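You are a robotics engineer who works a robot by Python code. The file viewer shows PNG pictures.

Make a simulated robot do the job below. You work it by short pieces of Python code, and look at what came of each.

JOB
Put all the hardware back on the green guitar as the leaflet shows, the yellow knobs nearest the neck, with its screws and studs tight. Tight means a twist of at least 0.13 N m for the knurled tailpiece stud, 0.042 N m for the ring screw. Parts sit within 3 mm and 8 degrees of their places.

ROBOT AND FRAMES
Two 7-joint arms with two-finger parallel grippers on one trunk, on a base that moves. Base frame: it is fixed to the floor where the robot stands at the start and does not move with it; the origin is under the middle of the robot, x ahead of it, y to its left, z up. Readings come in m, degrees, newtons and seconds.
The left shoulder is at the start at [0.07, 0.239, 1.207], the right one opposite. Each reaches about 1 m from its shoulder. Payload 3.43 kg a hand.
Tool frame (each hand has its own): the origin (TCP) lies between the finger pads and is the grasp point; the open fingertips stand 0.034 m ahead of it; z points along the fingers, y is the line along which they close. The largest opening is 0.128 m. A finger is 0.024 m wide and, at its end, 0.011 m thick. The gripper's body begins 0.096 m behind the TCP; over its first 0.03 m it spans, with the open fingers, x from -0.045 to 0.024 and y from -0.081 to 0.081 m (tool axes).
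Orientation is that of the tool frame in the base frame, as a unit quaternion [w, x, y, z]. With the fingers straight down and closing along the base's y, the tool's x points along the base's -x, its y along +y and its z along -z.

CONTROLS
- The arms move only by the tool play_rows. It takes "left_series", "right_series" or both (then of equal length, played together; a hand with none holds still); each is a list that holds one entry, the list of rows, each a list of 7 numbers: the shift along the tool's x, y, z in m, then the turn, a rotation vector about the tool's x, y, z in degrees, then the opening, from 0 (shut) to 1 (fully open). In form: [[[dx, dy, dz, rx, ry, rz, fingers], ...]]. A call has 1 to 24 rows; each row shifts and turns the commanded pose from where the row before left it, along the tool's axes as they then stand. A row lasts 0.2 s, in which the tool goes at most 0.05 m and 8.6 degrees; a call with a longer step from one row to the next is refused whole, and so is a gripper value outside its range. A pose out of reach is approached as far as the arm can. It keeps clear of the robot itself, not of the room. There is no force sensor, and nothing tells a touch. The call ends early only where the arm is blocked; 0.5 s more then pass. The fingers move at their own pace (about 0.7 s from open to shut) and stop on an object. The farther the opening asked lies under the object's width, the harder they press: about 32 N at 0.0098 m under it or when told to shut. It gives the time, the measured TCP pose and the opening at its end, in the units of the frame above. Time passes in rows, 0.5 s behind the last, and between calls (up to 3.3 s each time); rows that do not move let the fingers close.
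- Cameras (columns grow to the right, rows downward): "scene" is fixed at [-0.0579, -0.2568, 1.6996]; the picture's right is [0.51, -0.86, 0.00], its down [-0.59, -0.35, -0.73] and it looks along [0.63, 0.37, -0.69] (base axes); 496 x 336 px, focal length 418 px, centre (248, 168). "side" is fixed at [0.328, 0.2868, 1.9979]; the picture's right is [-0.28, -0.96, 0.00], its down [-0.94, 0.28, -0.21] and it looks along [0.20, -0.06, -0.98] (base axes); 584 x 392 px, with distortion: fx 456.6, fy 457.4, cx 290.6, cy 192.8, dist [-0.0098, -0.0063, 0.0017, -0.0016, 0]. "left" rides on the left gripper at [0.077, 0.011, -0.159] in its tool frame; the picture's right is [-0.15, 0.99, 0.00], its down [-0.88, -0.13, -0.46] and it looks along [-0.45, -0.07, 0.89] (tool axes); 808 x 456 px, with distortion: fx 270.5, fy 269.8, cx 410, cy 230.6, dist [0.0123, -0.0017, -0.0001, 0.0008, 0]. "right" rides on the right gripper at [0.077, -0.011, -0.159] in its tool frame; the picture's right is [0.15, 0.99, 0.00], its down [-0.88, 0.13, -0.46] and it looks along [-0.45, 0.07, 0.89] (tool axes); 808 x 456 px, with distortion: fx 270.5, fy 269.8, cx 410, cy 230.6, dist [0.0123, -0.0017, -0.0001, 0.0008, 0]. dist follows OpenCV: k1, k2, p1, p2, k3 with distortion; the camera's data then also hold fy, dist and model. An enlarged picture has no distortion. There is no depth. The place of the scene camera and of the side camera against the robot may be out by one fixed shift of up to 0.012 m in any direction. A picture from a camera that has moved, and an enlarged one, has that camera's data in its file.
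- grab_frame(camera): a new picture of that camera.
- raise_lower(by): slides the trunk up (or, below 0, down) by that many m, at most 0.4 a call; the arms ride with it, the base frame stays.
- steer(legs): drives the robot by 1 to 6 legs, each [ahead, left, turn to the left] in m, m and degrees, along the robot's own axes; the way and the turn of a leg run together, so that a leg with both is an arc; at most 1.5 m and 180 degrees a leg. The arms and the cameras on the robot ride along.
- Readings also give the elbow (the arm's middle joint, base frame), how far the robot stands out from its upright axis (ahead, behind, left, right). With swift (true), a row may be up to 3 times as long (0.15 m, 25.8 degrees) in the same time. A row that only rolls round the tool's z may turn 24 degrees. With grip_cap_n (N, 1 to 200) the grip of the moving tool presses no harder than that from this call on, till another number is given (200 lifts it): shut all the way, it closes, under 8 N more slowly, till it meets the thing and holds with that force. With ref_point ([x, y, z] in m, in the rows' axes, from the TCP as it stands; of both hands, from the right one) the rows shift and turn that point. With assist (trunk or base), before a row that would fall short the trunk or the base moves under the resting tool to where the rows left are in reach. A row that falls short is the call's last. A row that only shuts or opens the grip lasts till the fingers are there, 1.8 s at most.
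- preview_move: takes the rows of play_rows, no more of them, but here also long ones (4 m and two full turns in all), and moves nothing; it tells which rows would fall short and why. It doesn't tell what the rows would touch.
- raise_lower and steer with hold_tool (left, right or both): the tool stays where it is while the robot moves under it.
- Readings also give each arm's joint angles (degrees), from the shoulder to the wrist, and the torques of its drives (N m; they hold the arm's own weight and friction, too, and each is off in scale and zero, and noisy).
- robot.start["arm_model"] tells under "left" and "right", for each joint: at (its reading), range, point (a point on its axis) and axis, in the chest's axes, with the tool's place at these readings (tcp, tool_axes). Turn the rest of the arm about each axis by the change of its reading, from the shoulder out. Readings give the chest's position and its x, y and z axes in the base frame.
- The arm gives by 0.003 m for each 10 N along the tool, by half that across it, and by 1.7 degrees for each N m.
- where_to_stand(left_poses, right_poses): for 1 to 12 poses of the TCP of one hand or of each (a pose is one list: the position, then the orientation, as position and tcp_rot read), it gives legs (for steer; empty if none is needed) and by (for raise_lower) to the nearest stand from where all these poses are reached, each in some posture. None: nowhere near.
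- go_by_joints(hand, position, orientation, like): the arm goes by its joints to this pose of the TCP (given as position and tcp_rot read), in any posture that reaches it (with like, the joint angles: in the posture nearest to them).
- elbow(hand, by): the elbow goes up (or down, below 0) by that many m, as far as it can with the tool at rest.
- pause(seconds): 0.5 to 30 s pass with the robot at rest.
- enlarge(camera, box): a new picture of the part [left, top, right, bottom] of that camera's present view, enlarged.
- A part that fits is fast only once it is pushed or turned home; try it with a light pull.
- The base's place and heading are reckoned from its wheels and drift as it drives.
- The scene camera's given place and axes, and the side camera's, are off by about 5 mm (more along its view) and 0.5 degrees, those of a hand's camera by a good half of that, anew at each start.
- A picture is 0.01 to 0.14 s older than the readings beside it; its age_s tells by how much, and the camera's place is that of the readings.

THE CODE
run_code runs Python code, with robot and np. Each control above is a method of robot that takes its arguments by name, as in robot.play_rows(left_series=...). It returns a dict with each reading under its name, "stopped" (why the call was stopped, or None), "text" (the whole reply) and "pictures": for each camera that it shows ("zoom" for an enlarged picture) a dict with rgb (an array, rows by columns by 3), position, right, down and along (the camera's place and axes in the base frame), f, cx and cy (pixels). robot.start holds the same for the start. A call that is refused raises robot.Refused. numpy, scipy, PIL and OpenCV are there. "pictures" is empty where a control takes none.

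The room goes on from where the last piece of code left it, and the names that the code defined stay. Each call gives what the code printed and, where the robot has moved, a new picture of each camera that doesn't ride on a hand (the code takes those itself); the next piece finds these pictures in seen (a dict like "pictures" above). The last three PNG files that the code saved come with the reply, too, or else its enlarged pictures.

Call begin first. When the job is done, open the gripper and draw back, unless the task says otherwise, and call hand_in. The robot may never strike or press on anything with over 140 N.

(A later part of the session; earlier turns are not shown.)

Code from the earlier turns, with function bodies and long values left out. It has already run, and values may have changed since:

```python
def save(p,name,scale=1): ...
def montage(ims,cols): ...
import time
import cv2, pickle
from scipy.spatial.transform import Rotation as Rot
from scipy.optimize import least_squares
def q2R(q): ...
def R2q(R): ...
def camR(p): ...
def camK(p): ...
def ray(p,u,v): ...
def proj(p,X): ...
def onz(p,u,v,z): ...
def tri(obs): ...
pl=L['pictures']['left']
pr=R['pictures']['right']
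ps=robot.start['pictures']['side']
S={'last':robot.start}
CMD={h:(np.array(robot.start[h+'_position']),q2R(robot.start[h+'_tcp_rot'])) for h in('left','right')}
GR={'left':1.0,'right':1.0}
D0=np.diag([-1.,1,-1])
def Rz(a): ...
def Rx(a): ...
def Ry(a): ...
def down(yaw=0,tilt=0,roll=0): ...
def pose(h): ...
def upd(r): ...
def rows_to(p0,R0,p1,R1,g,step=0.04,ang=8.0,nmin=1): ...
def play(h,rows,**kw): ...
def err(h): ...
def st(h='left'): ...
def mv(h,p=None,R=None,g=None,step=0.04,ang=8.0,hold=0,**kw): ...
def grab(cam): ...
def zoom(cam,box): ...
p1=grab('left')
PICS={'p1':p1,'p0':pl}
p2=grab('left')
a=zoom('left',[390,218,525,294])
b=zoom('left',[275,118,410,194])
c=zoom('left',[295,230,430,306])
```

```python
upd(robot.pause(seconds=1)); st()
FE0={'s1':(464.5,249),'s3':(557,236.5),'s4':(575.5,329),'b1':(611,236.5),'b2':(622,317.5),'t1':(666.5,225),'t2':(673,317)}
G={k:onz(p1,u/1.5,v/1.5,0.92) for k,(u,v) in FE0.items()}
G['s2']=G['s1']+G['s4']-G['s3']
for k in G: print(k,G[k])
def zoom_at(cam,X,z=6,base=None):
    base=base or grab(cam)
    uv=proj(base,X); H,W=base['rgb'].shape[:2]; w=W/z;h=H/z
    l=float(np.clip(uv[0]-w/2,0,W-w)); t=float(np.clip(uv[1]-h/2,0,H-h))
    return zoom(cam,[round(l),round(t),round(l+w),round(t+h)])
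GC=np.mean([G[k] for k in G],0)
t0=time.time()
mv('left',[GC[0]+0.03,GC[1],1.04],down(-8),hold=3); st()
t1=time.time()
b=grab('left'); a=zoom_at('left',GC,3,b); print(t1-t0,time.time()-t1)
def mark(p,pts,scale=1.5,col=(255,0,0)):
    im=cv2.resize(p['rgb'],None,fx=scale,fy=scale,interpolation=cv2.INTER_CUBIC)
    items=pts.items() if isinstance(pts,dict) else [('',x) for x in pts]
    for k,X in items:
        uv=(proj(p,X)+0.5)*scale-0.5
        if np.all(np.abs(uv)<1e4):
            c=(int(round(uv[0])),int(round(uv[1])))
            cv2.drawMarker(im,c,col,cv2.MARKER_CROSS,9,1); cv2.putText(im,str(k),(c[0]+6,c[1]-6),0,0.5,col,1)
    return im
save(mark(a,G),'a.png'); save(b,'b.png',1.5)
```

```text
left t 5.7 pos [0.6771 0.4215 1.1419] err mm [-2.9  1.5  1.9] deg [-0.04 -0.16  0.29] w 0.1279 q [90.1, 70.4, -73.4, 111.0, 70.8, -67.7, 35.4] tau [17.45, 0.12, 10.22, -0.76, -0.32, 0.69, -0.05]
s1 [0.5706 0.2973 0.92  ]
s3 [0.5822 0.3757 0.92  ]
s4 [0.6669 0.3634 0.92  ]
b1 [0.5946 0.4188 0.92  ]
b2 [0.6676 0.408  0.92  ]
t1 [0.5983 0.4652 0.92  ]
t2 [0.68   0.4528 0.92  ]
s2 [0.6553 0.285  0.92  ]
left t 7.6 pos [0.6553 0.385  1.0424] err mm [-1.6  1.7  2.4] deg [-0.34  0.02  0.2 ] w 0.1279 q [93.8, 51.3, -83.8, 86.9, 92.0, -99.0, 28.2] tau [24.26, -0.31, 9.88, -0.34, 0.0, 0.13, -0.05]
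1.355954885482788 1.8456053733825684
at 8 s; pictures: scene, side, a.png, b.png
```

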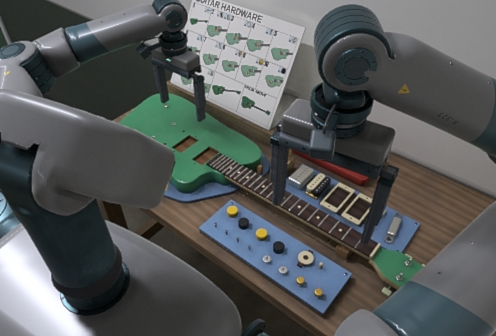

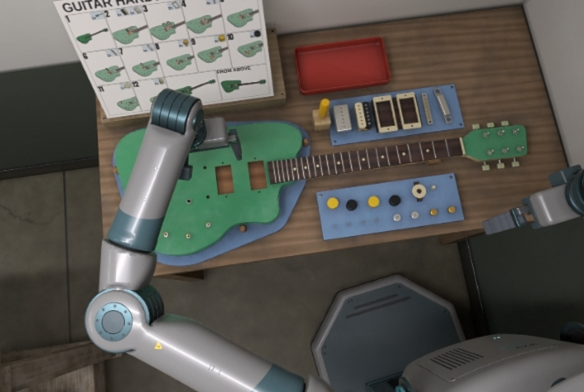

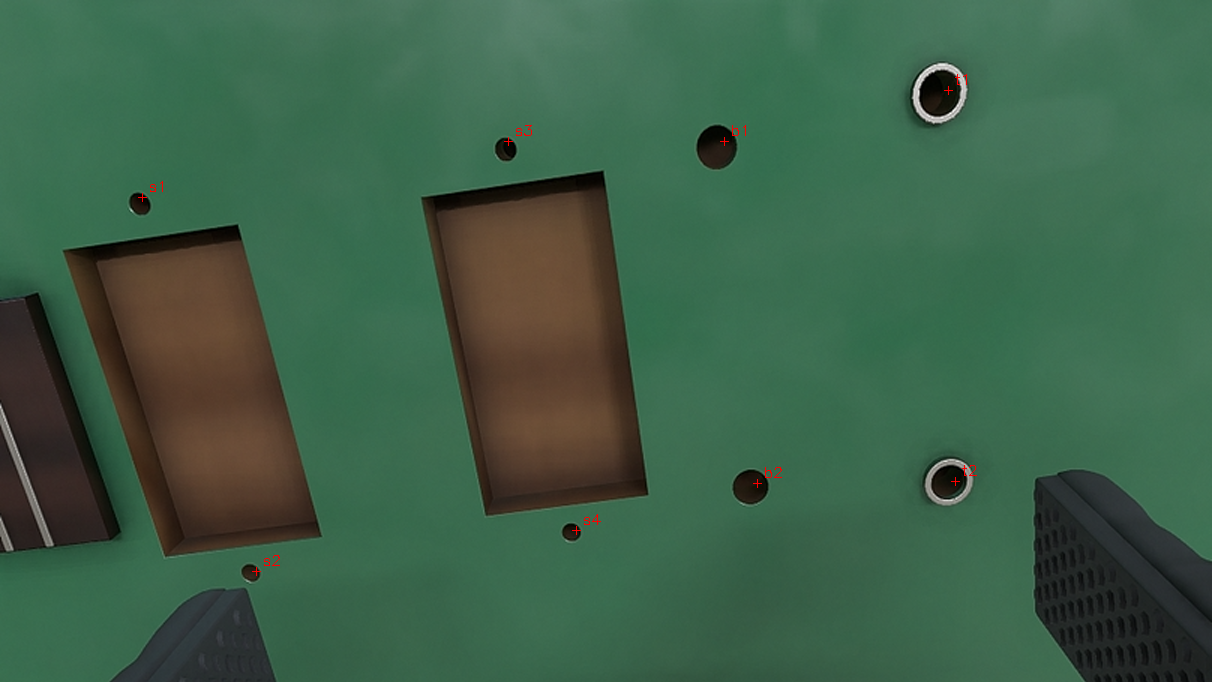

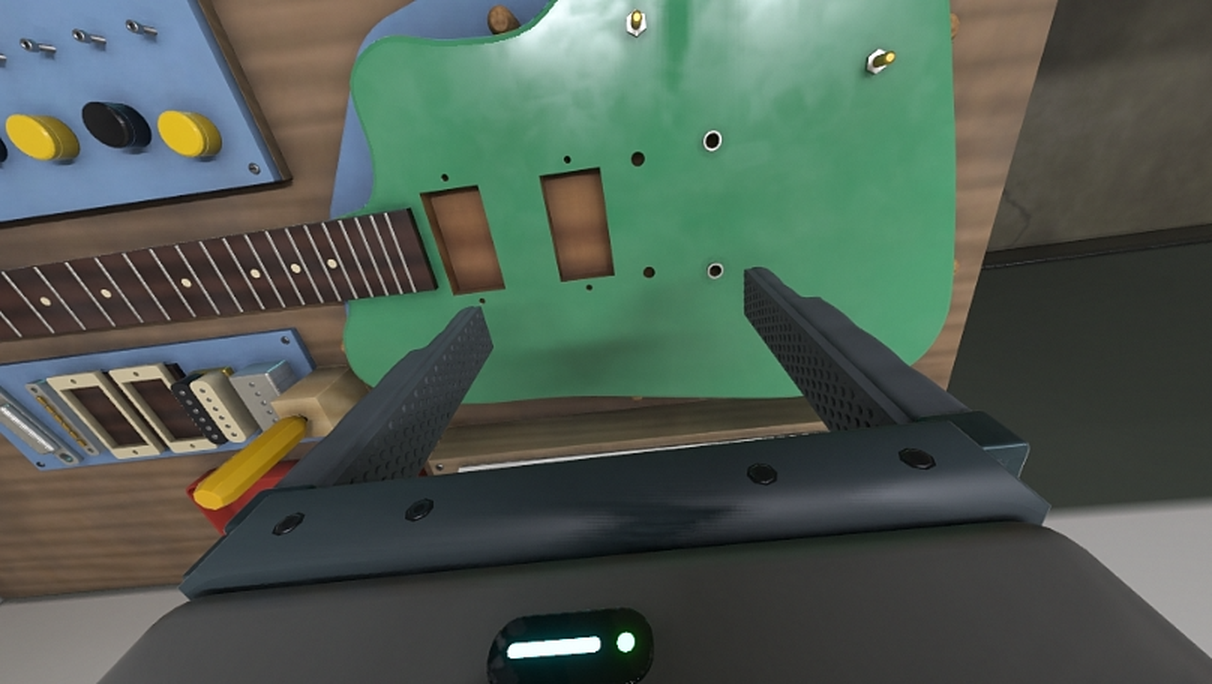

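```python
CAL=[a]
def pv(h,p,R):
    p0,R0=CMD[h]
    rows=rows_to(p0,R0,np.array(p,float),R,GR[h],0.4,60)
    return robot.preview_move(**{h+'_series':[rows]})['text']
views=[(-50,0,0,1.04),(-95,0,0,1.05),(-140,0,0,1.05),(-185,0,0,1.05),(-100,0,15,1.05),(-8,0,0,1.12),(40,0,0,1.05),(85,0,0,1.05),(30,20,0,1.04),(-8,20,20,1.04),(-8,20,-20,1.04),(-8,0,0,1.0)]
for yaw,tilt,roll,zz in views:
    R=down(yaw,tilt,roll)
    d=(zz-0.92)/-R[2,2]
    p=GC-R[:,2]*d-R[:,0]*0.035
    mv('left',p,R,hold=2); st()
    if S['last'].get('stopped'): break
    CAL.append(zoom_at('left',GC,2.7 if zz>1.02 else 2.3))
save(montage([mark(c,G,0.6) for c in CAL],3),'a.png')
```

```text
left t 9.3 pos [0.6489 0.3589 1.0399] err mm [-0.5  2.4 -0.1] deg [-0.1  -0.21 -0.05] w 0.1279 q [91.2, 50.3, -81.5, 90.6, 90.7, -99.0, -9.6] tau [23.55, 0.74, 9.99, 0.02, 0.04, 0.12, -0.04]
left t 11.1 pos [0.6217 0.3504 1.049 ] err mm [-2.2  2.  -1. ] deg [-0.02 -0.49  0.22] w 0.1279 q [89.7, 52.3, -79.0, 96.9, 90.8, -100.2, -50.2] tau [23.42, 0.69, 10.06, 0.07, 0.16, -0.03, -0.01]
left t 12.7 pos [0.5978 0.363  1.0508] err mm [-2.3  2.2  0.8] deg [-0.11 -0.04  0.24] w 0.1279 q [88.4, 55.3, -77.1, 101.0, 91.2, -101.3, -94.2] tau [21.35, 1.43, 10.03, 0.18, 0.16, 0.06, -0.08]
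left t 14.4 pos [0.5921 0.3861 1.0508] err mm [ 0.  -0.2  0.8] deg [-0.34  0.01  0.07] w 0.1279 q [87.3, 58.2, -75.9, 101.2, 91.0, -101.5, -142.0] tau [20.65, 1.26, 9.92, -0.26, 0.12, -0.02, -0.05]
left t 17.5 pos [0.5849 0.3556 1.0517] err mm [-1.6  0.7  1.7] deg [ 0.13 -0.02  0.28] w 0.1279 q [84.9, 62.7, -73.9, 115.2, 82.5, -90.3, -48.3] tau [18.37, 1.49, 9.46, -0.58, -0.16, 0.27, -0.08]
left t 20.5 pos [0.66   0.3773 1.1205] err mm [-1.6 -1.1  0.5] deg [-0.11  0.01  0.09] w 0.1279 q [98.0, 48.7, -80.8, 83.8, 93.6, -105.4, 28.1] tau [24.67, -1.08, 9.57, -0.1, 0.01, 0.09, -0.1]
left t 22.1 pos [0.6538 0.4064 1.0482] err mm [ 0.1  0.6 -1.8] deg [-0.29  0.14  0.35] w 0.1279 q [92.3, 52.8, -82.0, 86.1, 90.8, -99.7, 73.7] tau [23.8, 0.23, 9.85, -0.05, 0.12, 0.01, -0.03]
left t 24.0 pos [0.6288 0.4186 1.0508] err mm [-1.2  0.5  0.8] deg [-0.08 -0.08  0.22] w 0.1279 q [91.3, 56.6, -80.9, 91.1, 90.8, -100.0, 119.8] tau [22.72, 0.66, 9.92, -0.31, 0.16, -0.02, -0.08]
left t 26.1 pos [0.6167 0.3773 1.053 ] err mm [-0.9 -0.6  1. ] deg [-0.17  0.15  0.12] w 0.1279 q [94.4, 58.4, -84.4, 112.0, 75.7, -95.1, 81.8] tau [19.9, -0.22, 10.09, -0.96, -0.2, 0.18, -0.08]
left t 27.7 pos [0.608  0.3404 1.0543] err mm [-1.8  1.7  2.3] deg [-0.2   0.06  0.04] w 0.1279 q [96.5, 53.1, -88.6, 118.8, 69.0, -100.1, 58.1] tau [20.84, -0.51, 9.46, -1.17, -0.4, -0.04, -0.06]
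left t 29.7 pos [0.6206 0.4327 1.0553] err mm [-2.1  1.9  3.3] deg [-0.06  0.13  0.18] w 0.1279 q [89.4, 70.9, -79.3, 96.2, 104.6, -75.5, 13.4] tau [17.29, 0.31, 10.22, -0.36, 0.32, 0.58, 0.0]
left t 32.1 pos [0.6605 0.3798 1.0025] err mm [-1.1  1.4  2.5] deg [-0.22  0.13  0.09] w 0.1279 q [93.6, 50.9, -89.8, 87.0, 92.1, -93.0, 28.3] tau [23.73, -0.03, 10.11, -0.23, 0.04, 0.11, 0.01]
at 32 s; pictures: scene, side, a.png
```

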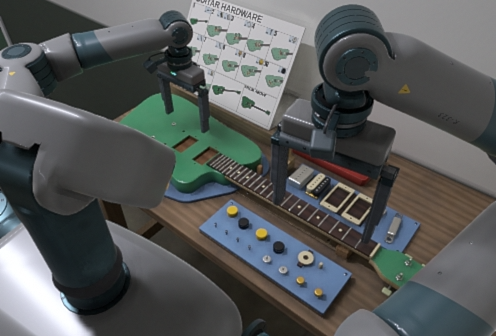

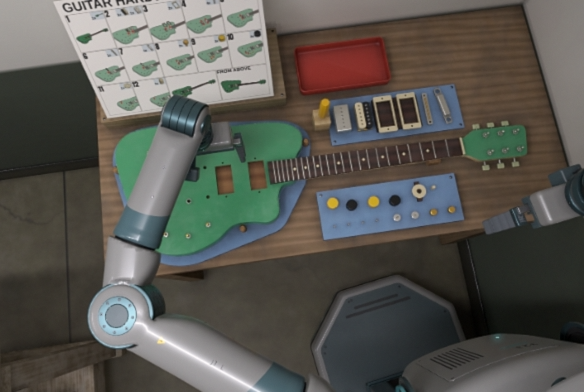

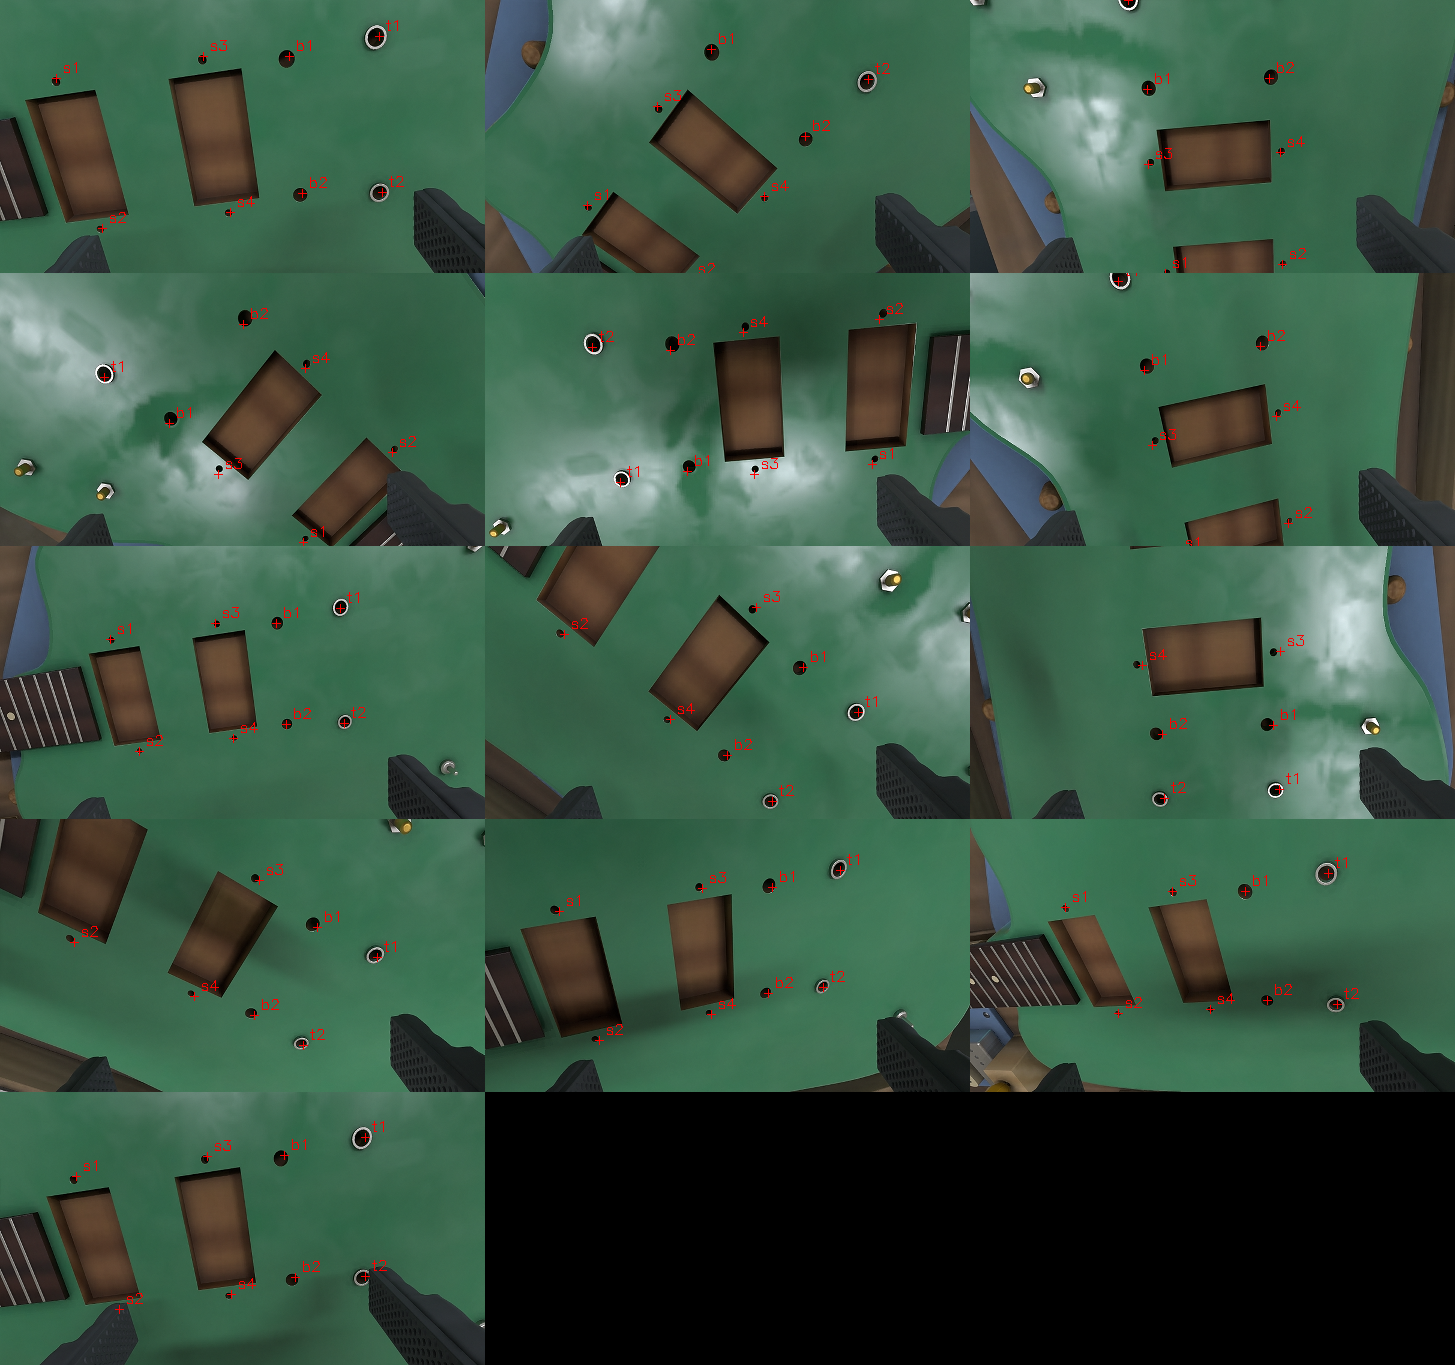

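```python
def darkblob(p,X,r,search=0.005):
    uv=proj(p,X); dist=np.dot(X-p['position'],p['along']); s=p['f']/dist
    w=int((r+search)*s)+3; H,W=p['rgb'].shape[:2]
    u0,v0=int(uv[0])-w,int(uv[1])-w
    u1,v1=min(W,u0+2*w+1),min(H,v0+2*w+1); u0=max(u0,0);v0=max(v0,0)
    if u1-u0<8 or v1-v0<8: return None
    g=p['rgb'][v0:v1,u0:u1,1].astype(np.float32); k=4
    g=cv2.resize(g,None,fx=k,fy=k,interpolation=cv2.INTER_LINEAR)
    bg=np.median(g); lo=np.percentile(g,2); th=lo+(min(bg,130)-lo)*0.55
    n,lab,stt,cen=cv2.connectedComponentsWithStats((g<th).astype(np.uint8))
    best=None
    for i in range(1,n):
        x,y,ww,hh,A=stt[i]
        if x==0 or y==0 or x+ww>=g.shape[1] or y+hh>=g.shape[0]: continue
        A0=np.pi*(r*s*k)**2
        if 0.45*A0<A<1.6*A0 and (best is None or A>stt[best][4]): best=i
    if best is None: return None
    cs,_=cv2.findContours((lab==best).astype(np.uint8),cv2.RETR_EXTERNAL,cv2.CHAIN_APPROX_NONE)
    e=cv2.fitEllipse(cv2.convexHull(cs[0]))
    return np.array([(e[0][0]+.5)/k-.5+u0,(e[0][1]+.5)/k-.5+v0]),max(e[1])/k/s
RAD={'s':0.0021,'b':0.004,'t':0.004}
OBS=[]
for i,c in enumerate(CAL):
    o={}
    for k,X in G.items():
        d=darkblob(c,X,RAD[k[0]])
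        if d is not None: OBS.append((i,k,d[0])); o[k]=round(d[1]*1000,1)
    print(i,o)
keys=list(G)
# nominal mount
def mount(c):
    p,R=c['tcp']; return R.T@(c['position']-p),R.T@camR(c)
for c in CAL[:4]: print(mount(c)[0],Rot.from_matrix(mount(c)[1]).as_rotvec(degrees=True))
def corr(c,m,dv=None):
    c2=dict(c); Rc=camR(c); pos=np.array(c['position'])+Rc@m[:3]; Rc=Rc@Rot.from_rotvec(m[3:6]).as_matrix()
    if dv is not None:
        t=c['tcp'][0]; dR=Rot.from_rotvec(dv[3:]).as_matrix(); pos=t+dv[:3]+dR@(pos-t); Rc=dR@Rc
    c2.update(position=pos,right=Rc[:,0],down=Rc[:,1],along=Rc[:,2]); return c2
def pin(c,X):
    x=(X-c['position'])@np.array([c['right'],c['down'],c['along']]).T
    return np.array([c['f']*x[0]/x[2]+c['cx'],c['f']*x[1]/x[2]+c['cy']])
def ba(sp,sr,free=True):
    nv=len(CAL)
    def f(x):
        m=x[:6];P=x[6:6+3*len(keys)].reshape(-1,3);dv=x[6+3*len(keys):].reshape(-1,6)
        cs=[corr(c,m,dv[i]) for i,c in enumerate(CAL)]
        r=[(pin(cs[i],P[keys.index(k)])-uv)/0.25 for i,k,uv in OBS]
        return np.concatenate(r+[(dv[:,:3]/sp).ravel(),(dv[:,3:]/np.radians(sr)).ravel(),m[:3]/0.003,m[3:]/np.radians(0.3)])
    x0=np.concatenate([np.zeros(6),np.array([G[k] for k in keys]).ravel(),np.zeros(6*nv)])
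    s=least_squares(f,x0,loss='soft_l1',f_scale=2,x_scale=0.001)
    x=s.x; C=np.linalg.inv(s.jac.T@s.jac)
    print('m',x[:3]*1000,np.degrees(x[3:6]),'sd',np.sqrt(np.diag(C))[:3]*1000,np.degrees(np.sqrt(np.diag(C))[3:6]))
    print('px rms',np.sqrt(np.mean(s.fun[:2*len(OBS)]**2))*0.25,np.abs(s.fun[:2*len(OBS)]).max()*.25)
    dv=x[6+3*len(keys):].reshape(-1,6); print(np.c_[dv[:,:3]*1000,np.degrees(dv[:,3:])].round(2))
    P=x[6:6+3*len(keys)].reshape(-1,3); print(dict(zip(keys,P)))
    return x[:6],dict(zip(keys,P)),dv
m,G1,dv=ba(0.0005,0.1)
```

```text
0 {'s1': np.float64(5.1), 's3': np.float64(4.9), 's4': np.float64(4.5), 'b1': np.float64(9.2), 'b2': np.float64(8.5), 't1': np.float64(9.6), 't2': np.float64(8.6), 's2': np.float64(4.7)}
1 {'s1': np.float64(4.7), 's3': np.float64(4.8), 's4': np.float64(4.5), 'b1': np.float64(9.4), 'b2': np.float64(8.9), 't2': np.float64(9.4)}
2 {'s3': np.float64(4.7), 's4': np.float64(4.7), 'b1': np.float64(9.4), 'b2': np.float64(9.3), 's2': np.float64(4.5)}
3 {'s1': np.float64(4.4), 's3': np.float64(4.6), 's4': np.float64(4.9), 'b1': np.float64(8.9), 'b2': np.float64(9.6), 't1': np.float64(9.4), 's2': np.float64(4.8)}
4 {'s1': np.float64(4.8), 's3': np.float64(4.5), 's4': np.float64(5.0), 'b1': np.float64(8.7), 'b2': np.float64(9.5), 't1': np.float64(8.8), 't2': np.float64(9.6), 's2': np.float64(5.3)}
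5 {'s3': np.float64(4.5), 's4': np.float64(4.7), 'b1': np.float64(9.1), 'b2': np.float64(9.4), 's2': np.float64(4.6)}
6 {'s1': np.float64(5.0), 's3': np.float64(4.9), 's4': np.float64(4.5), 'b1': np.float64(9.4), 'b2': np.float64(8.6), 't1': np.float64(9.5), 't2': np.float64(8.6), 's2': np.float64(4.7)}
7 {'s3': np.float64(5.0), 's4': np.float64(4.7), 'b1': np.float64(9.0), 'b2': np.float64(8.4), 't1': np.float64(8.9), 't2': np.float64(8.2), 's2': np.float64(5.2)}
8 {'s3': np.float64(5.0), 's4': np.float64(4.9), 'b1': np.float64(8.7), 'b2': np.float64(8.7), 't1': np.float64(8.4), 't2': np.float64(8.3)}
9 {'s3': np.float64(4.7), 's4': np.float64(4.6), 'b1': np.float64(8.8), 'b2': np.float64(8.4), 't1': np.float64(8.9), 't2': np.float64(8.3), 's2': np.float64(5.2)}
10 {'s1': np.float64(5.1), 's3': np.float64(4.7), 's4': np.float64(4.5), 'b1': np.float64(9.2), 'b2': np.float64(8.6), 't1': np.float64(9.5), 't2': np.float64(8.6), 's2': np.float64(4.7)}
11 {'s1': np.float64(5.2), 's3': np.float64(4.9), 's4': np.float64(4.5), 'b1': np.float64(8.8), 'b2': np.float64(8.4), 't1': np.float64(8.8), 't2': np.float64(8.3), 's2': np.float64(4.8)}
12 {'s1': np.float64(5.2), 's3': np.float64(5.0), 's4': np.float64(4.5), 'b1': np.float64(9.3), 'b2': np.float64(8.5), 't1': np.float64(9.8)}
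[ 0.0773  0.0121 -0.1571] [-20.0885 -23.2265  96.3365]
[ 0.0765  0.0108 -0.1587] [-20.0132 -23.3497  96.2411]
[ 0.0775  0.012  -0.1599] [-19.9316 -23.4375  96.382 ]
[ 0.0775  0.0129 -0.1583] [-20.0164 -23.2429  96.4757]
m [ 1.6453 -0.2011  3.5134] [ 0.0052 -0.11   -0.1611] sd [0.3951 0.7316 1.6881] [0.0662 0.1055 0.1516]
px rms 0.05080557786708304 0.14235632354711925
[[-0.08  0.24  0.98  0.04  0.03  0.02]
 [-0.2   0.92  0.12  0.08  0.01 -0.01]
 [ 0.44  0.05 -0.04 -0.02 -0.05  0.04]
 [-0.26 -0.17 -0.04 -0.02  0.01  0.02]
 [ 0.42  1.32 -0.77  0.08 -0.04  0.02]
 [-1.09 -0.75  0.94 -0.06  0.03 -0.05]
 [ 0.47 -1.2   0.19 -0.11 -0.05 -0.02]
 [-0.03 -0.27 -0.11 -0.   -0.   -0.01]
 [-1.07 -1.02 -0.44 -0.06  0.06  0.08]
 [ 0.4   0.06  0.86  0.01 -0.06 -0.08]
 [ 0.89 -0.09 -0.18 -0.06  0.02 -0.03]
 [-0.13  0.1  -0.71  0.05  0.03 -0.03]
 [-0.09  0.91 -0.43  0.05 -0.02  0.01]]
{'s1': array([0.5732, 0.2963, 0.9168]), 's3': array([0.5849, 0.3752, 0.9168]), 's4': array([0.6687, 0.3628, 0.9168]), 'b1': array([0.5967, 0.4178, 0.9167]), 'b2': array([0.6697, 0.407 , 0.9168]), 't1': array([0.5994, 0.4638, 0.9197]), 't2': array([0.6803, 0.4518, 0.9198]), 's2': array([0.657 , 0.2839, 0.9168])}
at 32 s; pictures: none, as the robot has not moved
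```

```python
cm=[(np.array([GC[0]+0.03,GC[1],1.04]),down(-8))]
for yaw,tilt,roll,zz in views:
    R=down(yaw,tilt,roll); d=(zz-0.92)/-R[2,2]; cm.append((GC-R[:,2]*d-R[:,0]*0.035,R))
for c,x in zip(CAL,cm): c['cmd']=x
M0p=np.mean([mount(c)[0] for c in CAL],0); M0R=Rot.from_matrix([mount(c)[1] for c in CAL]).mean().as_matrix()
print(M0p,M0R.T, np.std([mount(c)[0] for c in CAL],0))
def withpose(c,p,R):
    c2=dict(c);Rc=R@M0R;c2.update(position=p+R@M0p,right=Rc[:,0],down=Rc[:,1],along=Rc[:,2]);return c2
CAL0=CAL
for src in('tcp','cmd'):
    CAL=[withpose(c,*c[src]) for c in CAL0]; print(src); ba(0.0007,0.15)
CAL=CAL0
for c in CAL:
    p,R=c['cmd']; Rc=camR(c); Rt=Rc@M0R.T; pt=c['position']-Rt@M0p
    print('cam-cmd',((pt-p)*1000).round(1),Rot.from_matrix(Rt@R.T).as_rotvec(degrees=True).round(2),'tcp-cmd',((c['tcp'][0]-p)*1000).round(1),Rot.from_matrix(c['tcp'][1]@R.T).as_rotvec(degrees=True).round(2))
```

```text
[ 0.0769  0.0118 -0.1587] [[-0.147   0.9891 -0.    ]
 [-0.8802 -0.1309 -0.4561]
 [-0.4512 -0.067   0.8899]] [0.001  0.0008 0.0011]
tcp
m [1.4108 0.0134 2.3516] [ 0.0151 -0.0665 -0.2194] sd [0.4453 0.8667 1.978 ] [0.0761 0.1198 0.1764]
px rms 0.04485984148846029 0.15309276577954734
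[[-0.33  0.62 -0.72  0.06  0.04  0.1 ]
 [-0.58 -0.34  0.01 -0.03  0.06  0.13]
 [ 0.02  0.3   0.99 -0.04 -0.02  0.03]
 [ 1.01 -0.83 -0.56 -0.06 -0.09 -0.04]
 [-0.98  0.73  0.24  0.05  0.03  0.01]
 [ 0.35  0.18 -0.66  0.02  0.01  0.04]
 [-0.2   0.1   0.04  0.01  0.02  0.1 ]
 [-0.47 -0.07  1.12 -0.01  0.04 -0.06]
 [ 0.35  0.05  0.14  0.03 -0.02 -0.08]
 [ 0.03  0.14 -0.15 -0.01 -0.03 -0.11]
 [ 0.58 -1.43  0.37 -0.   -0.04 -0.07]
 [ 0.84  0.27 -0.12 -0.03  0.   -0.04]
 [-0.53 -0.12 -0.45  0.02 -0.   -0.01]]
{'s1': array([0.573 , 0.2951, 0.9154]), 's3': array([0.5846, 0.3747, 0.9153]), 's4': array([0.6692, 0.3624, 0.9153]), 'b1': array([0.5965, 0.4177, 0.9152]), 'b2': array([0.6701, 0.407 , 0.9152]), 't1': array([0.5992, 0.4641, 0.9182]), 't2': array([0.6808, 0.4522, 0.9182]), 's2': array([0.6575, 0.2828, 0.9154])}
cmd
m [1.3437 0.8279 0.0855] [ 0.089  -0.1187 -0.193 ] sd [0.4493 0.8627 1.9586] [0.077  0.1203 0.175 ]
px rms 0.05613573705205058 0.17199649321628385
[[-0.55  1.21  0.61 -0.04  0.05  0.16]
 [ 0.41  0.68 -1.23  0.07 -0.09 -0.07]
 [ 0.03  0.96 -0.81 -0.   -0.04  0.06]
 [-0.33 -0.11 -0.79 -0.02  0.01  0.04]
 [-0.53 -0.71  0.02 -0.13  0.04 -0.07]
 [-0.   -0.08 -0.05  0.07  0.01  0.13]
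 [-0.31 -1.67 -0.18 -0.09 -0.    0.04]
 [ 0.36 -0.33 -1.52 -0.05 -0.02  0.13]
 [ 0.19  0.04  0.09  0.05 -0.03 -0.02]
 [ 0.33 -0.89 -0.05 -0.02 -0.   -0.17]
 [ 0.26 -0.55  1.8   0.01 -0.05 -0.18]
 [ 0.43  1.    2.35  0.01  0.06 -0.  ]
 [-0.33  0.31  0.75  0.01  0.05 -0.07]]
{'s1': array([0.5733, 0.2941, 0.9149]), 's3': array([0.5853, 0.3741, 0.915 ]), 's4': array([0.6703, 0.3614, 0.915 ]), 'b1': array([0.5974, 0.4173, 0.915 ]), 'b2': array([0.6714, 0.4062, 0.915 ]), 't1': array([0.6003, 0.4639, 0.9182]), 't2': array([0.6823, 0.4516, 0.9182]), 's2': array([0.6583, 0.2814, 0.9149])}
cam-cmd [-2.   2.2  0.8] [-0.32  0.03  0.28] tcp-cmd [-1.6  1.7  2.4] [-0.34  0.02  0.2 ]
cam-cmd [-1.1  1.4 -0.1] [-0.19 -0.12  0.08] tcp-cmd [-0.5  2.4 -0.1] [-0.1  -0.21 -0.05]
cam-cmd [-2.4  2.6  0.2] [-0.01 -0.29  0.19] tcp-cmd [-2.2  2.  -1. ] [-0.02 -0.49  0.22]
cam-cmd [-1.1  1.9  0.3] [-0.08 -0.08  0.18] tcp-cmd [-2.3  2.2  0.8] [-0.11 -0.04  0.24]
cam-cmd [-1.5 -0.4  1.9] [-0.35  0.02  0.07] tcp-cmd [ 0.  -0.2  0.8] [-0.34  0.01  0.07]
cam-cmd [-0.1  2.1 -0.2] [ 0.14 -0.08  0.37] tcp-cmd [-1.6  0.7  1.7] [ 0.13 -0.02  0.28]
cam-cmd [-2.7  0.6 -0.2] [-0.04 -0.01  0.21] tcp-cmd [-1.6 -1.1  0.5] [-0.11  0.01  0.09]
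cam-cmd [-0.4  1.  -0.4] [-0.29  0.19  0.3 ] tcp-cmd [ 0.1  0.6 -1.8] [-0.29  0.14  0.35]
cam-cmd [0.4 1.8 1.5] [ 0.01 -0.12  0.04] tcp-cmd [-1.2  0.5  0.8] [-0.08 -0.08  0.22]
cam-cmd [-0.9 -0.2  0.1] [-0.15  0.16  0.08] tcp-cmd [-0.9 -0.6  1. ] [-0.17  0.15  0.12]
cam-cmd [-1.8  0.6  2.9] [-0.05 -0.05  0.02] tcp-cmd [-1.8  1.7  2.3] [-0.2   0.06  0.04]
cam-cmd [-0.8  1.6  4.2] [-0.12  0.15  0.14] tcp-cmd [-2.1  1.9  3.3] [-0.06  0.13  0.18]
cam-cmd [-1.6  0.4  3. ] [-0.16  0.22  0.07] tcp-cmd [-1.1  1.4  2.5] [-0.22  0.13  0.09]
at 32 s; pictures: none, as the robot has not moved
```

```python
M0p=np.array([0.0770,0.01144,-0.1587])
def avgpose(c):
    Rc=camR(c); Rt=Rc@M0R.T; pt=np.array(c['position'])-Rt@M0p
    p,R=c['tcp']; return (p+pt)/2,Rot.from_matrix([R,Rt]).mean(weights=[.4,.6]).as_matrix()
CAL=[withpose(c,*avgpose(c)) for c in CAL0]
def ba2(sp=0.0005,sr=0.06):
    nv=len(CAL)
    def f(x):
        m=x[:6];P=x[6:6+3*len(keys)].reshape(-1,3);dv=x[6+3*len(keys):].reshape(-1,6);g=dict(zip(keys,P))
        cs=[corr(c,m,dv[i]) for i,c in enumerate(CAL)]
        r=[(pin(cs[i],P[keys.index(k)])-uv)/0.1 for i,k,uv in OBS]
        return np.concatenate(r+[(dv[:,:3]/sp).ravel(),(dv[:,3:]/np.radians(sr)).ravel(),m[:3]/0.003,m[3:]/np.radians(0.3),[(np.linalg.norm(g['b1']-g['b2'])-0.074)/0.0002]])
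    x0=np.concatenate([np.zeros(6),np.array([G1[k] for k in keys]).ravel(),np.zeros(6*nv)])
    s=least_squares(f,x0,x_scale=0.001); x=s.x; C=np.linalg.inv(s.jac.T@s.jac)
    print('m',x[:3]*1000,np.degrees(x[3:6]),'sd',np.sqrt(np.diag(C))[:3]*1000,np.degrees(np.sqrt(np.diag(C))[3:6]))
    dv=x[6+3*len(keys):].reshape(-1,6); print(np.c_[dv[:,:3]*1000,np.degrees(dv[:,3:])].std(0))
    return x[:6],dict(zip(keys,x[6:6+3*len(keys)].reshape(-1,3)))
m,G=ba2()
for k in G: print(k,(G[k]*1000).round(2))
for a_,b_ in(('s1','s2'),('s3','s4'),('b1','b2'),('t1','t2'),('s1','s3')):
    d=G[b_]-G[a_]; print(a_,b_,np.linalg.norm(d)*1000,np.degrees(np.arctan2(d[1],d[0])))
MP={'left':M0p+M0R@m[:3]}; MR={'left':M0R@Rot.from_rotvec(m[3:]).as_matrix()}
print(MP,MR)
print('table near right',onz(pr,350/1.5,143/1.5,0.865),onz(pr,346/1.5,365/1.5,0.865),onz(ps,523,4,0.865),onz(ps,557,170,0.865))
print('floor wall', onz(pr,508/1.5,150/1.5,0),onz(pr,528/1.5,2/1.5,0))
```

```text
m [ 1.6237 -0.1396  3.2731] [ 0.0173 -0.0603 -0.245 ] sd [0.2272 0.4501 0.8745] [0.0314 0.0576 0.0867]
[0.3923 0.5125 0.3184 0.0283 0.0232 0.0404]
s1 [573.27 295.77 916.08]
s3 [584.81 374.93 916.04]
s4 [668.9  362.67 916.06]
b1 [596.58 417.69 915.92]
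b2 [669.82 407.03 915.98]
t1 [599.25 463.83 918.93]
t2 [680.41 452.   918.98]
s2 [657.36 283.5  916.1 ]
s1 s2 84.97525190483773 -8.298056330219653
s3 s4 84.98318962731842 -8.29136703386994
b1 b2 74.00866161473645 -8.287456568749075
t1 t2 82.02243921770057 -8.295635228627624
s1 s3 79.99646773428438 81.70836395450876
{'left': array([ 0.0754,  0.0128, -0.1557])} {'left': array([[-0.1437, -0.881 , -0.4508],
       [ 0.9896, -0.1266, -0.068 ],
       [ 0.0028, -0.4559,  0.89  ]])}
table near right [ 0.3089 -0.453   0.865 ] [ 0.6159 -0.503   0.865 ] [ 0.8996 -0.5639  0.865 ] [ 0.427  -0.4601  0.865 ]
floor wall [ 0.3386 -0.4728  0.    ] [-0.0266 -0.4289  0.    ]
at 32 s; pictures: none, as the robot has not moved
```

```python
AM=robot.start['arm_model']
def fk(h,q,r=None):
    r=r or S['last']; A=AM[h]; T=np.eye(4); pts=[]
    for i in range(7):
        a=np.array(A['axis'][i]);a=a/np.linalg.norm(a);p=np.array(A['point'][i])
        pts.append(T[:3,:3]@p+T[:3,3])
        Ri=Rot.from_rotvec(a*np.radians(q[i]-A['at'][i])).as_matrix();Ti=np.eye(4);Ti[:3,:3]=Ri;Ti[:3,3]=p-Ri@p;T=T@Ti
    C=np.array(r['chest axes']).T; c=np.array(r['chest position'])
    tcp=C@(T[:3,:3]@np.array(A['tcp'])+T[:3,3])+c; R=C@T[:3,:3]@np.array(A['tool_axes']).T
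    u,s,vt=np.linalg.svd(R)
    return tcp,u@vt,[C@p+c for p in pts]
print(fk('left',S['last']['left_joint angles'])[0],pose('left')[0])
q0=np.array(S['last']['right_joint angles'])
for q1 in ([145,22,-48,125,-47,80,-61],[150,20,-30,110,-47,60,-61],[150,20,-48,110,0,60,-61],[150,15,-48,100,-47,0,-61]):
    print(q1)
    for s in (0,.33,.66,1):
        p,R,pts=fk('right',q0+(np.array(q1)-q0)*s); print('  elbow',pts[3].round(3),'wrist',pts[5].round(3),'tcp',p.round(3))
for nm,p in dict(tail=[0.672,-0.234,0.93],bridge=[0.68,-0.19,0.93],sw=[0.745,0.53,0.96],stud=[0.405,-0.144,0.93]).items(): print(nm,pv('left',p,down(-8)))
```

```text
[0.6572 0.3785 1.0046] [0.6605 0.3798 1.0025]
[145, 22, -48, 125, -47, 80, -61]
  elbow [ 0.451 -0.411  1.309] wrist [ 0.329 -0.14   1.472] tcp [ 0.33  -0.141  1.236]
  elbow [ 0.418 -0.4    1.4  ] wrist [ 0.262 -0.132  1.534] tcp [ 0.292 -0.088  1.304]
  elbow [ 0.363 -0.389  1.481] wrist [ 0.179 -0.122  1.578] tcp [ 0.233 -0.038  1.365]
  elbow [ 0.287 -0.378  1.548] wrist [ 0.084 -0.113  1.602] tcp [0.152 0.011 1.413]
[150, 20, -30, 110, -47, 60, -61]
  elbow [ 0.451 -0.411  1.309] wrist [ 0.329 -0.14   1.472] tcp [ 0.33  -0.141  1.236]
  elbow [ 0.412 -0.398  1.413] wrist [ 0.25  -0.15   1.577] tcp [ 0.269 -0.055  1.362]
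  elbow [ 0.344 -0.385  1.501] wrist [ 0.136 -0.166  1.654] tcp [0.147 0.005 1.491]
  elbow [ 0.251 -0.371  1.57 ] wrist [-0.006 -0.188  1.692] tcp [-0.042  0.022  1.59 ]
[150, 20, -48, 110, 0, 60, -61]
  elbow [ 0.451 -0.411  1.309] wrist [ 0.329 -0.14   1.472] tcp [ 0.33  -0.141  1.236]
  elbow [ 0.414 -0.396  1.411] wrist [ 0.27  -0.128  1.56 ] tcp [ 0.229 -0.083  1.332]
  elbow [ 0.349 -0.38   1.5  ] wrist [ 0.184 -0.117  1.633] tcp [ 0.097 -0.036  1.429]
  elbow [ 0.258 -0.364  1.57 ] wrist [ 0.07  -0.106  1.682] tcp [-0.058  0.002  1.516]
[150, 15, -48, 100, -47, 0, -61]
  elbow [ 0.451 -0.411  1.309] wrist [ 0.329 -0.14   1.472] tcp [ 0.33  -0.141  1.236]
  elbow [ 0.417 -0.384  1.413] wrist [ 0.281 -0.119  1.573] tcp [0.249 0.023 1.387]
  elbow [ 0.354 -0.356  1.505] wrist [ 0.2   -0.099  1.66 ] tcp [0.125 0.117 1.602]
  elbow [ 0.263 -0.327  1.578] wrist [ 0.087 -0.079  1.724] tcp [-0.045  0.099  1.807]
tail left hand would fall short: row 2 (row 2: joint 2 at its end (1 is at the shoulder); short by 0.016 m and 0.0 degrees; no clear posture reaches the last pose from here; it does with the base 0.1 m ahead and 0.0 to the left; it does with the tool turned by [-12.0, -9.0, 0.0] degrees about the base axes; with assist the robot looks for a place from which the rows are in reach)
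bridge every row is in reach
sw every row is in reach
stud every row is in reach
at 32 s; pictures: scene, side
```

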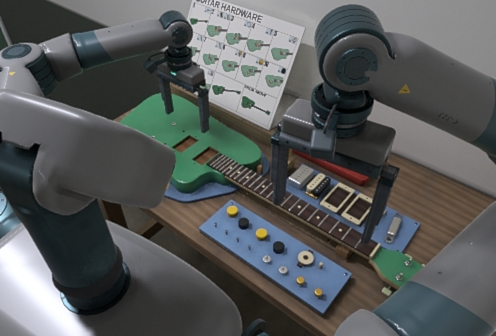

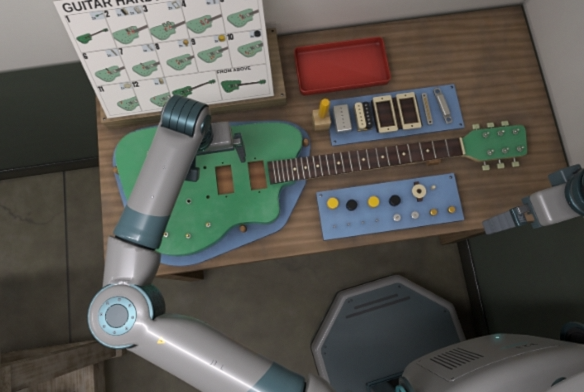

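```python
def ikq(h,q0,f,w=0.0005):
    rg=np.array(AM[h]['range']); q0=np.clip(q0,rg[:,0]+2,rg[:,1]-2)
    s=least_squares(lambda q:np.r_[f(*fk(h,q)),w*(q-q0)],q0,bounds=(rg[:,0]+1,rg[:,1]-1)); return s.x
q1=ikq('right',q0,lambda p,R,pts:np.r_[pts[3]-[0.42,-0.34,1.43],pts[5]-[0.46,-0.18,1.72],p-[0.60,-0.10,1.55]],0.0003)
print(q1)
for s in (0,.25,.5,.75,1):
    p,R,pts=fk('right',q0+(q1-q0)*s); print('  elbow',pts[3].round(3),'wrist',pts[5].round(3),'tcp',p.round(3))
def goj(h,q):
    p,R,_=fk(h,q); r=upd(robot.go_by_joints(hand=h,position=[float(x) for x in p],orientation=R2q(R),like=[float(x) for x in q]))
    CMD[h]=(p,R); print(r[h+'_elbow'],r['stands out']); st(h); return r
for s in (.25,.5,1):
    r=goj('right',q0+(q1-q0)*s)
    if r.get('stopped') or r['stands out'][3]>0.495: break
```

```text
[ 119.6133   17.0824  -41.9166   74.4174 -100.2993  114.      -61.3046]
  elbow [ 0.451 -0.411  1.309] wrist [ 0.329 -0.14   1.472] tcp [ 0.33  -0.141  1.236]
  elbow [ 0.448 -0.395  1.34 ] wrist [ 0.368 -0.136  1.543] tcp [ 0.401 -0.089  1.314]
  elbow [ 0.442 -0.378  1.37 ] wrist [ 0.403 -0.143  1.61 ] tcp [ 0.474 -0.065  1.399]
  elbow [ 0.433 -0.362  1.4  ] wrist [ 0.433 -0.158  1.67 ] tcp [ 0.542 -0.069  1.48 ]
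  elbow [ 0.421 -0.345  1.429] wrist [ 0.46  -0.179  1.721] tcp [ 0.6   -0.097  1.55 ]
[0.4255, -0.4219, 1.3681] [0.715, 0.299, 0.626, 0.5]
right t 33.3 pos [ 0.4024 -0.0884  1.3136] err mm [ 1.   0.8 -0.4] deg [-0.09  0.35 -0.09] w 0.128 q [111.8, 28.4, -54.0, 117.4, -58.4, 108.2, -65.1] tau [20.43, 1.05, 6.73, -4.65, -0.33, -0.21, 0.12]
at 33 s; pictures: scene, side
```

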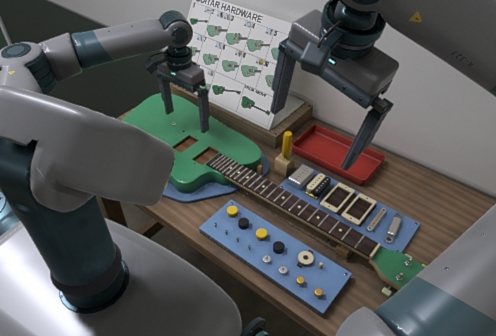

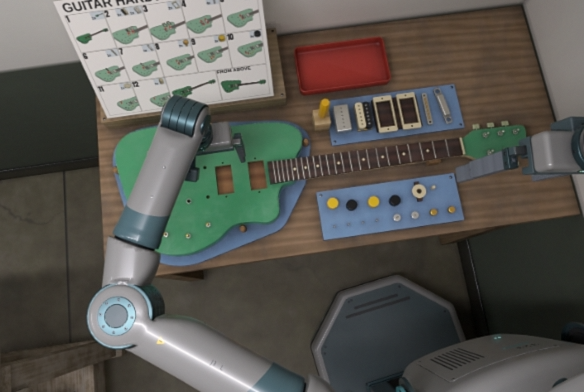

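```python
r=upd(robot.elbow(hand='right',by=-0.08)); print(r['right_elbow'],r['stands out']); st('right')
b=grab('right'); save(b,'a.png',1.3)
```

```text
[0.448, -0.3967, 1.3437] [0.714, 0.299, 0.626, 0.475]
right t 34.4 pos [ 0.4023 -0.0882  1.3135] err mm [ 0.9  1.  -0.5] deg [ 0.13  0.32 -0.08] w 0.128 q [106.6, 24.3, -46.1, 117.4, -59.8, 114.8, -60.7] tau [22.25, 0.38, 5.71, -4.8, -0.3, -0.03, 0.02]
at 34 s; pictures: scene, side, a.png
```

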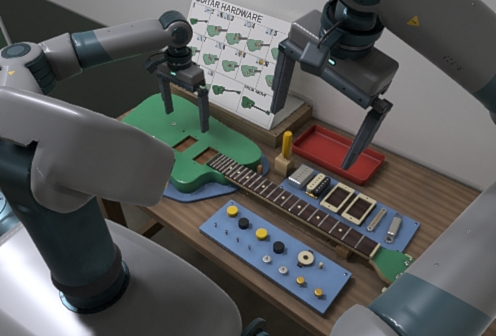

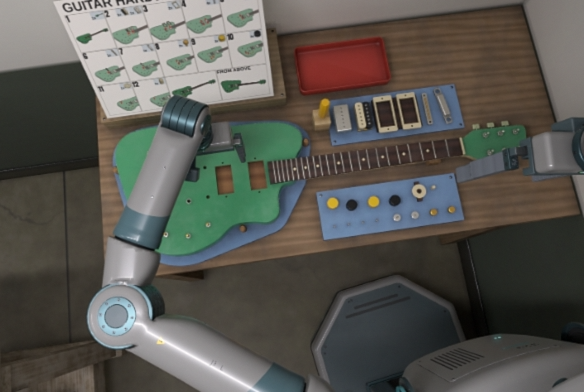

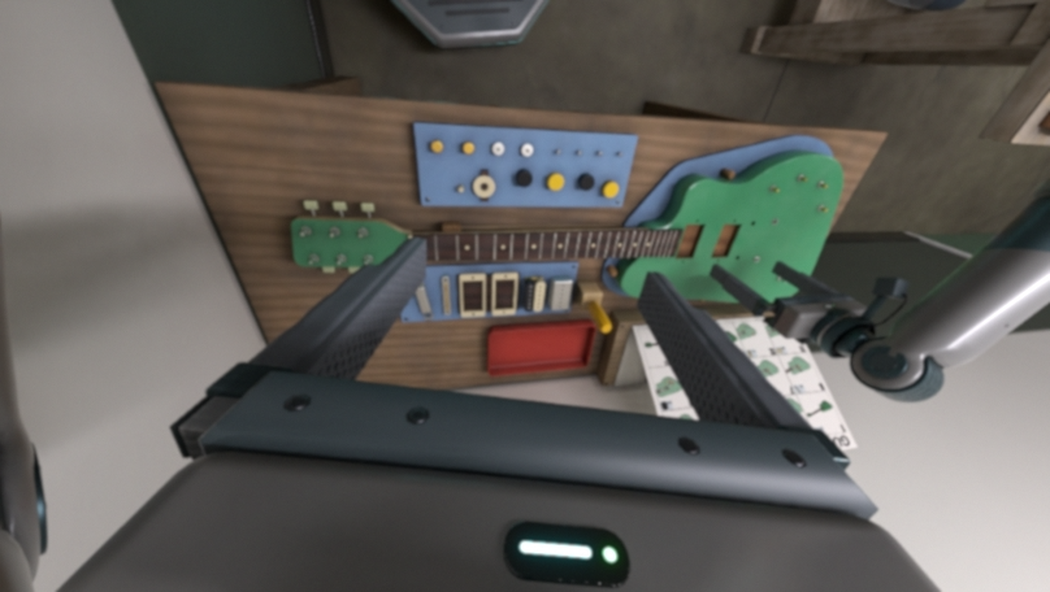

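```python
q0=np.array(S['last']['right_joint angles'])
q1=ikq('right',q0,lambda p,R,pts:np.r_[pts[3]-[0.42,-0.32,1.44],pts[5]-[0.45,-0.15,1.72],p-[0.56,0.02,1.60]],0.0003)
print(q1,fk('right',q1)[0])
r=goj('right',q1)
mv('left',[0.52,0.36,1.12],down(-8.3)); st()
```

```text
[120.216   14.3315 -42.2113  74.7644 -87.8369  92.1906 -60.6969] [0.5595 0.0201 1.5994]
[0.4199, -0.3282, 1.4384] [0.715, 0.299, 0.626, 0.414]
right t 37.3 pos [0.5599 0.0213 1.599 ] err mm [ 0.4  1.2 -0.4] deg [0.07 0.2  0.21] w 0.128 q [120.5, 15.0, -42.8, 75.9, -87.0, 91.6, -60.0] tau [23.74, 1.82, 5.66, -1.64, -0.32, -0.75, 0.1]
left t 39.5 pos [0.5172 0.3599 1.1204] err mm [-2.8 -0.1  0.4] deg [-0.22  0.13  0.39] w 0.1279 q [104.0, 61.5, -83.5, 113.1, 103.8, -104.3, 45.8] tau [18.79, -3.96, 9.2, -1.87, 0.12, 0.01, -0.02]
at 39 s; pictures: scene, side
```

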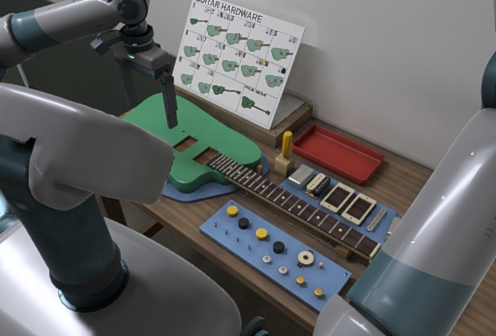

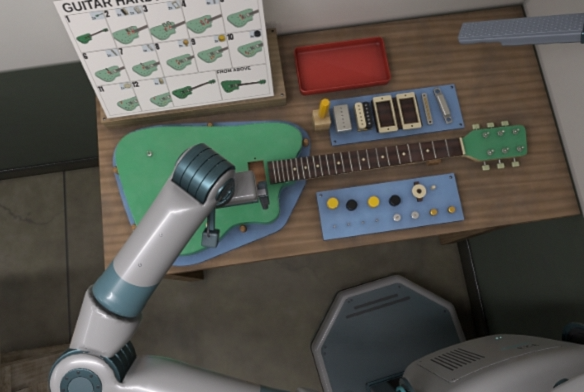

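```python
pb=pose('left')
r=upd(robot.steer(legs=[[0.08,0,0]])); print(r['text'])
def resync(h): CMD[h]=pose(h)
resync('left');resync('right')
for nm,p in dict(tail=[0.672,-0.234,0.93],tailup=[0.672,-0.234,1.05],sw=[0.745,0.53,0.96],stud=[0.405,-0.144,0.93],scr=[0.44,0.13,0.93],scrup=[0.44,0.13,1.03]).items(): print(nm,pv('left',p,down(-8)))
```

```text
t: 41.4
left_position: [0.5973, 0.3586, 1.1218]
left_tcp_rot: [0.0, 0.07, 0.998, -0.002]
left_gripper_width: 0.1279
left_joint angles: [104.0, 61.5, -83.5, 113.1, 103.8, -104.3, 45.9]
left_joint torques: [17.79, -4.19, 8.82, -1.97, 0.01, 0.14, -0.08]
left_elbow: [0.3775, 0.6011, 1.2689]
right_position: [0.6389, 0.0204, 1.6003]
right_tcp_rot: [0.091, 0.33, 0.809, 0.477]
right_gripper_width: 0.128
right_joint angles: [120.4, 15.1, -42.8, 76.1, -86.9, 91.6, -59.9]
right_joint torques: [22.45, 1.37, 5.19, -2.27, -0.51, -0.9, 0.02]
right_elbow: [0.4986, -0.3285, 1.4387]
trunk travel left (down, up): [-0.688, 0.252]
robot x, y, heading: [0.0836, -0.0027, -0.2]
stands out: [0.615, 0.299, 0.678, 0.414]
chest position: [0.0845, 0.0005, 1.2063]
chest axes: [[1.0, -0.0009, -0.0028], [0.0009, 1.0, -0.0012], [0.0028, 0.0012, 1.0]]
tail every row is in reach
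tailup every row is in reach
sw every row is in reach
stud every row is in reach
scr every row is in reach
scrup every row is in reach
at 41 s; pictures: scene, side
```

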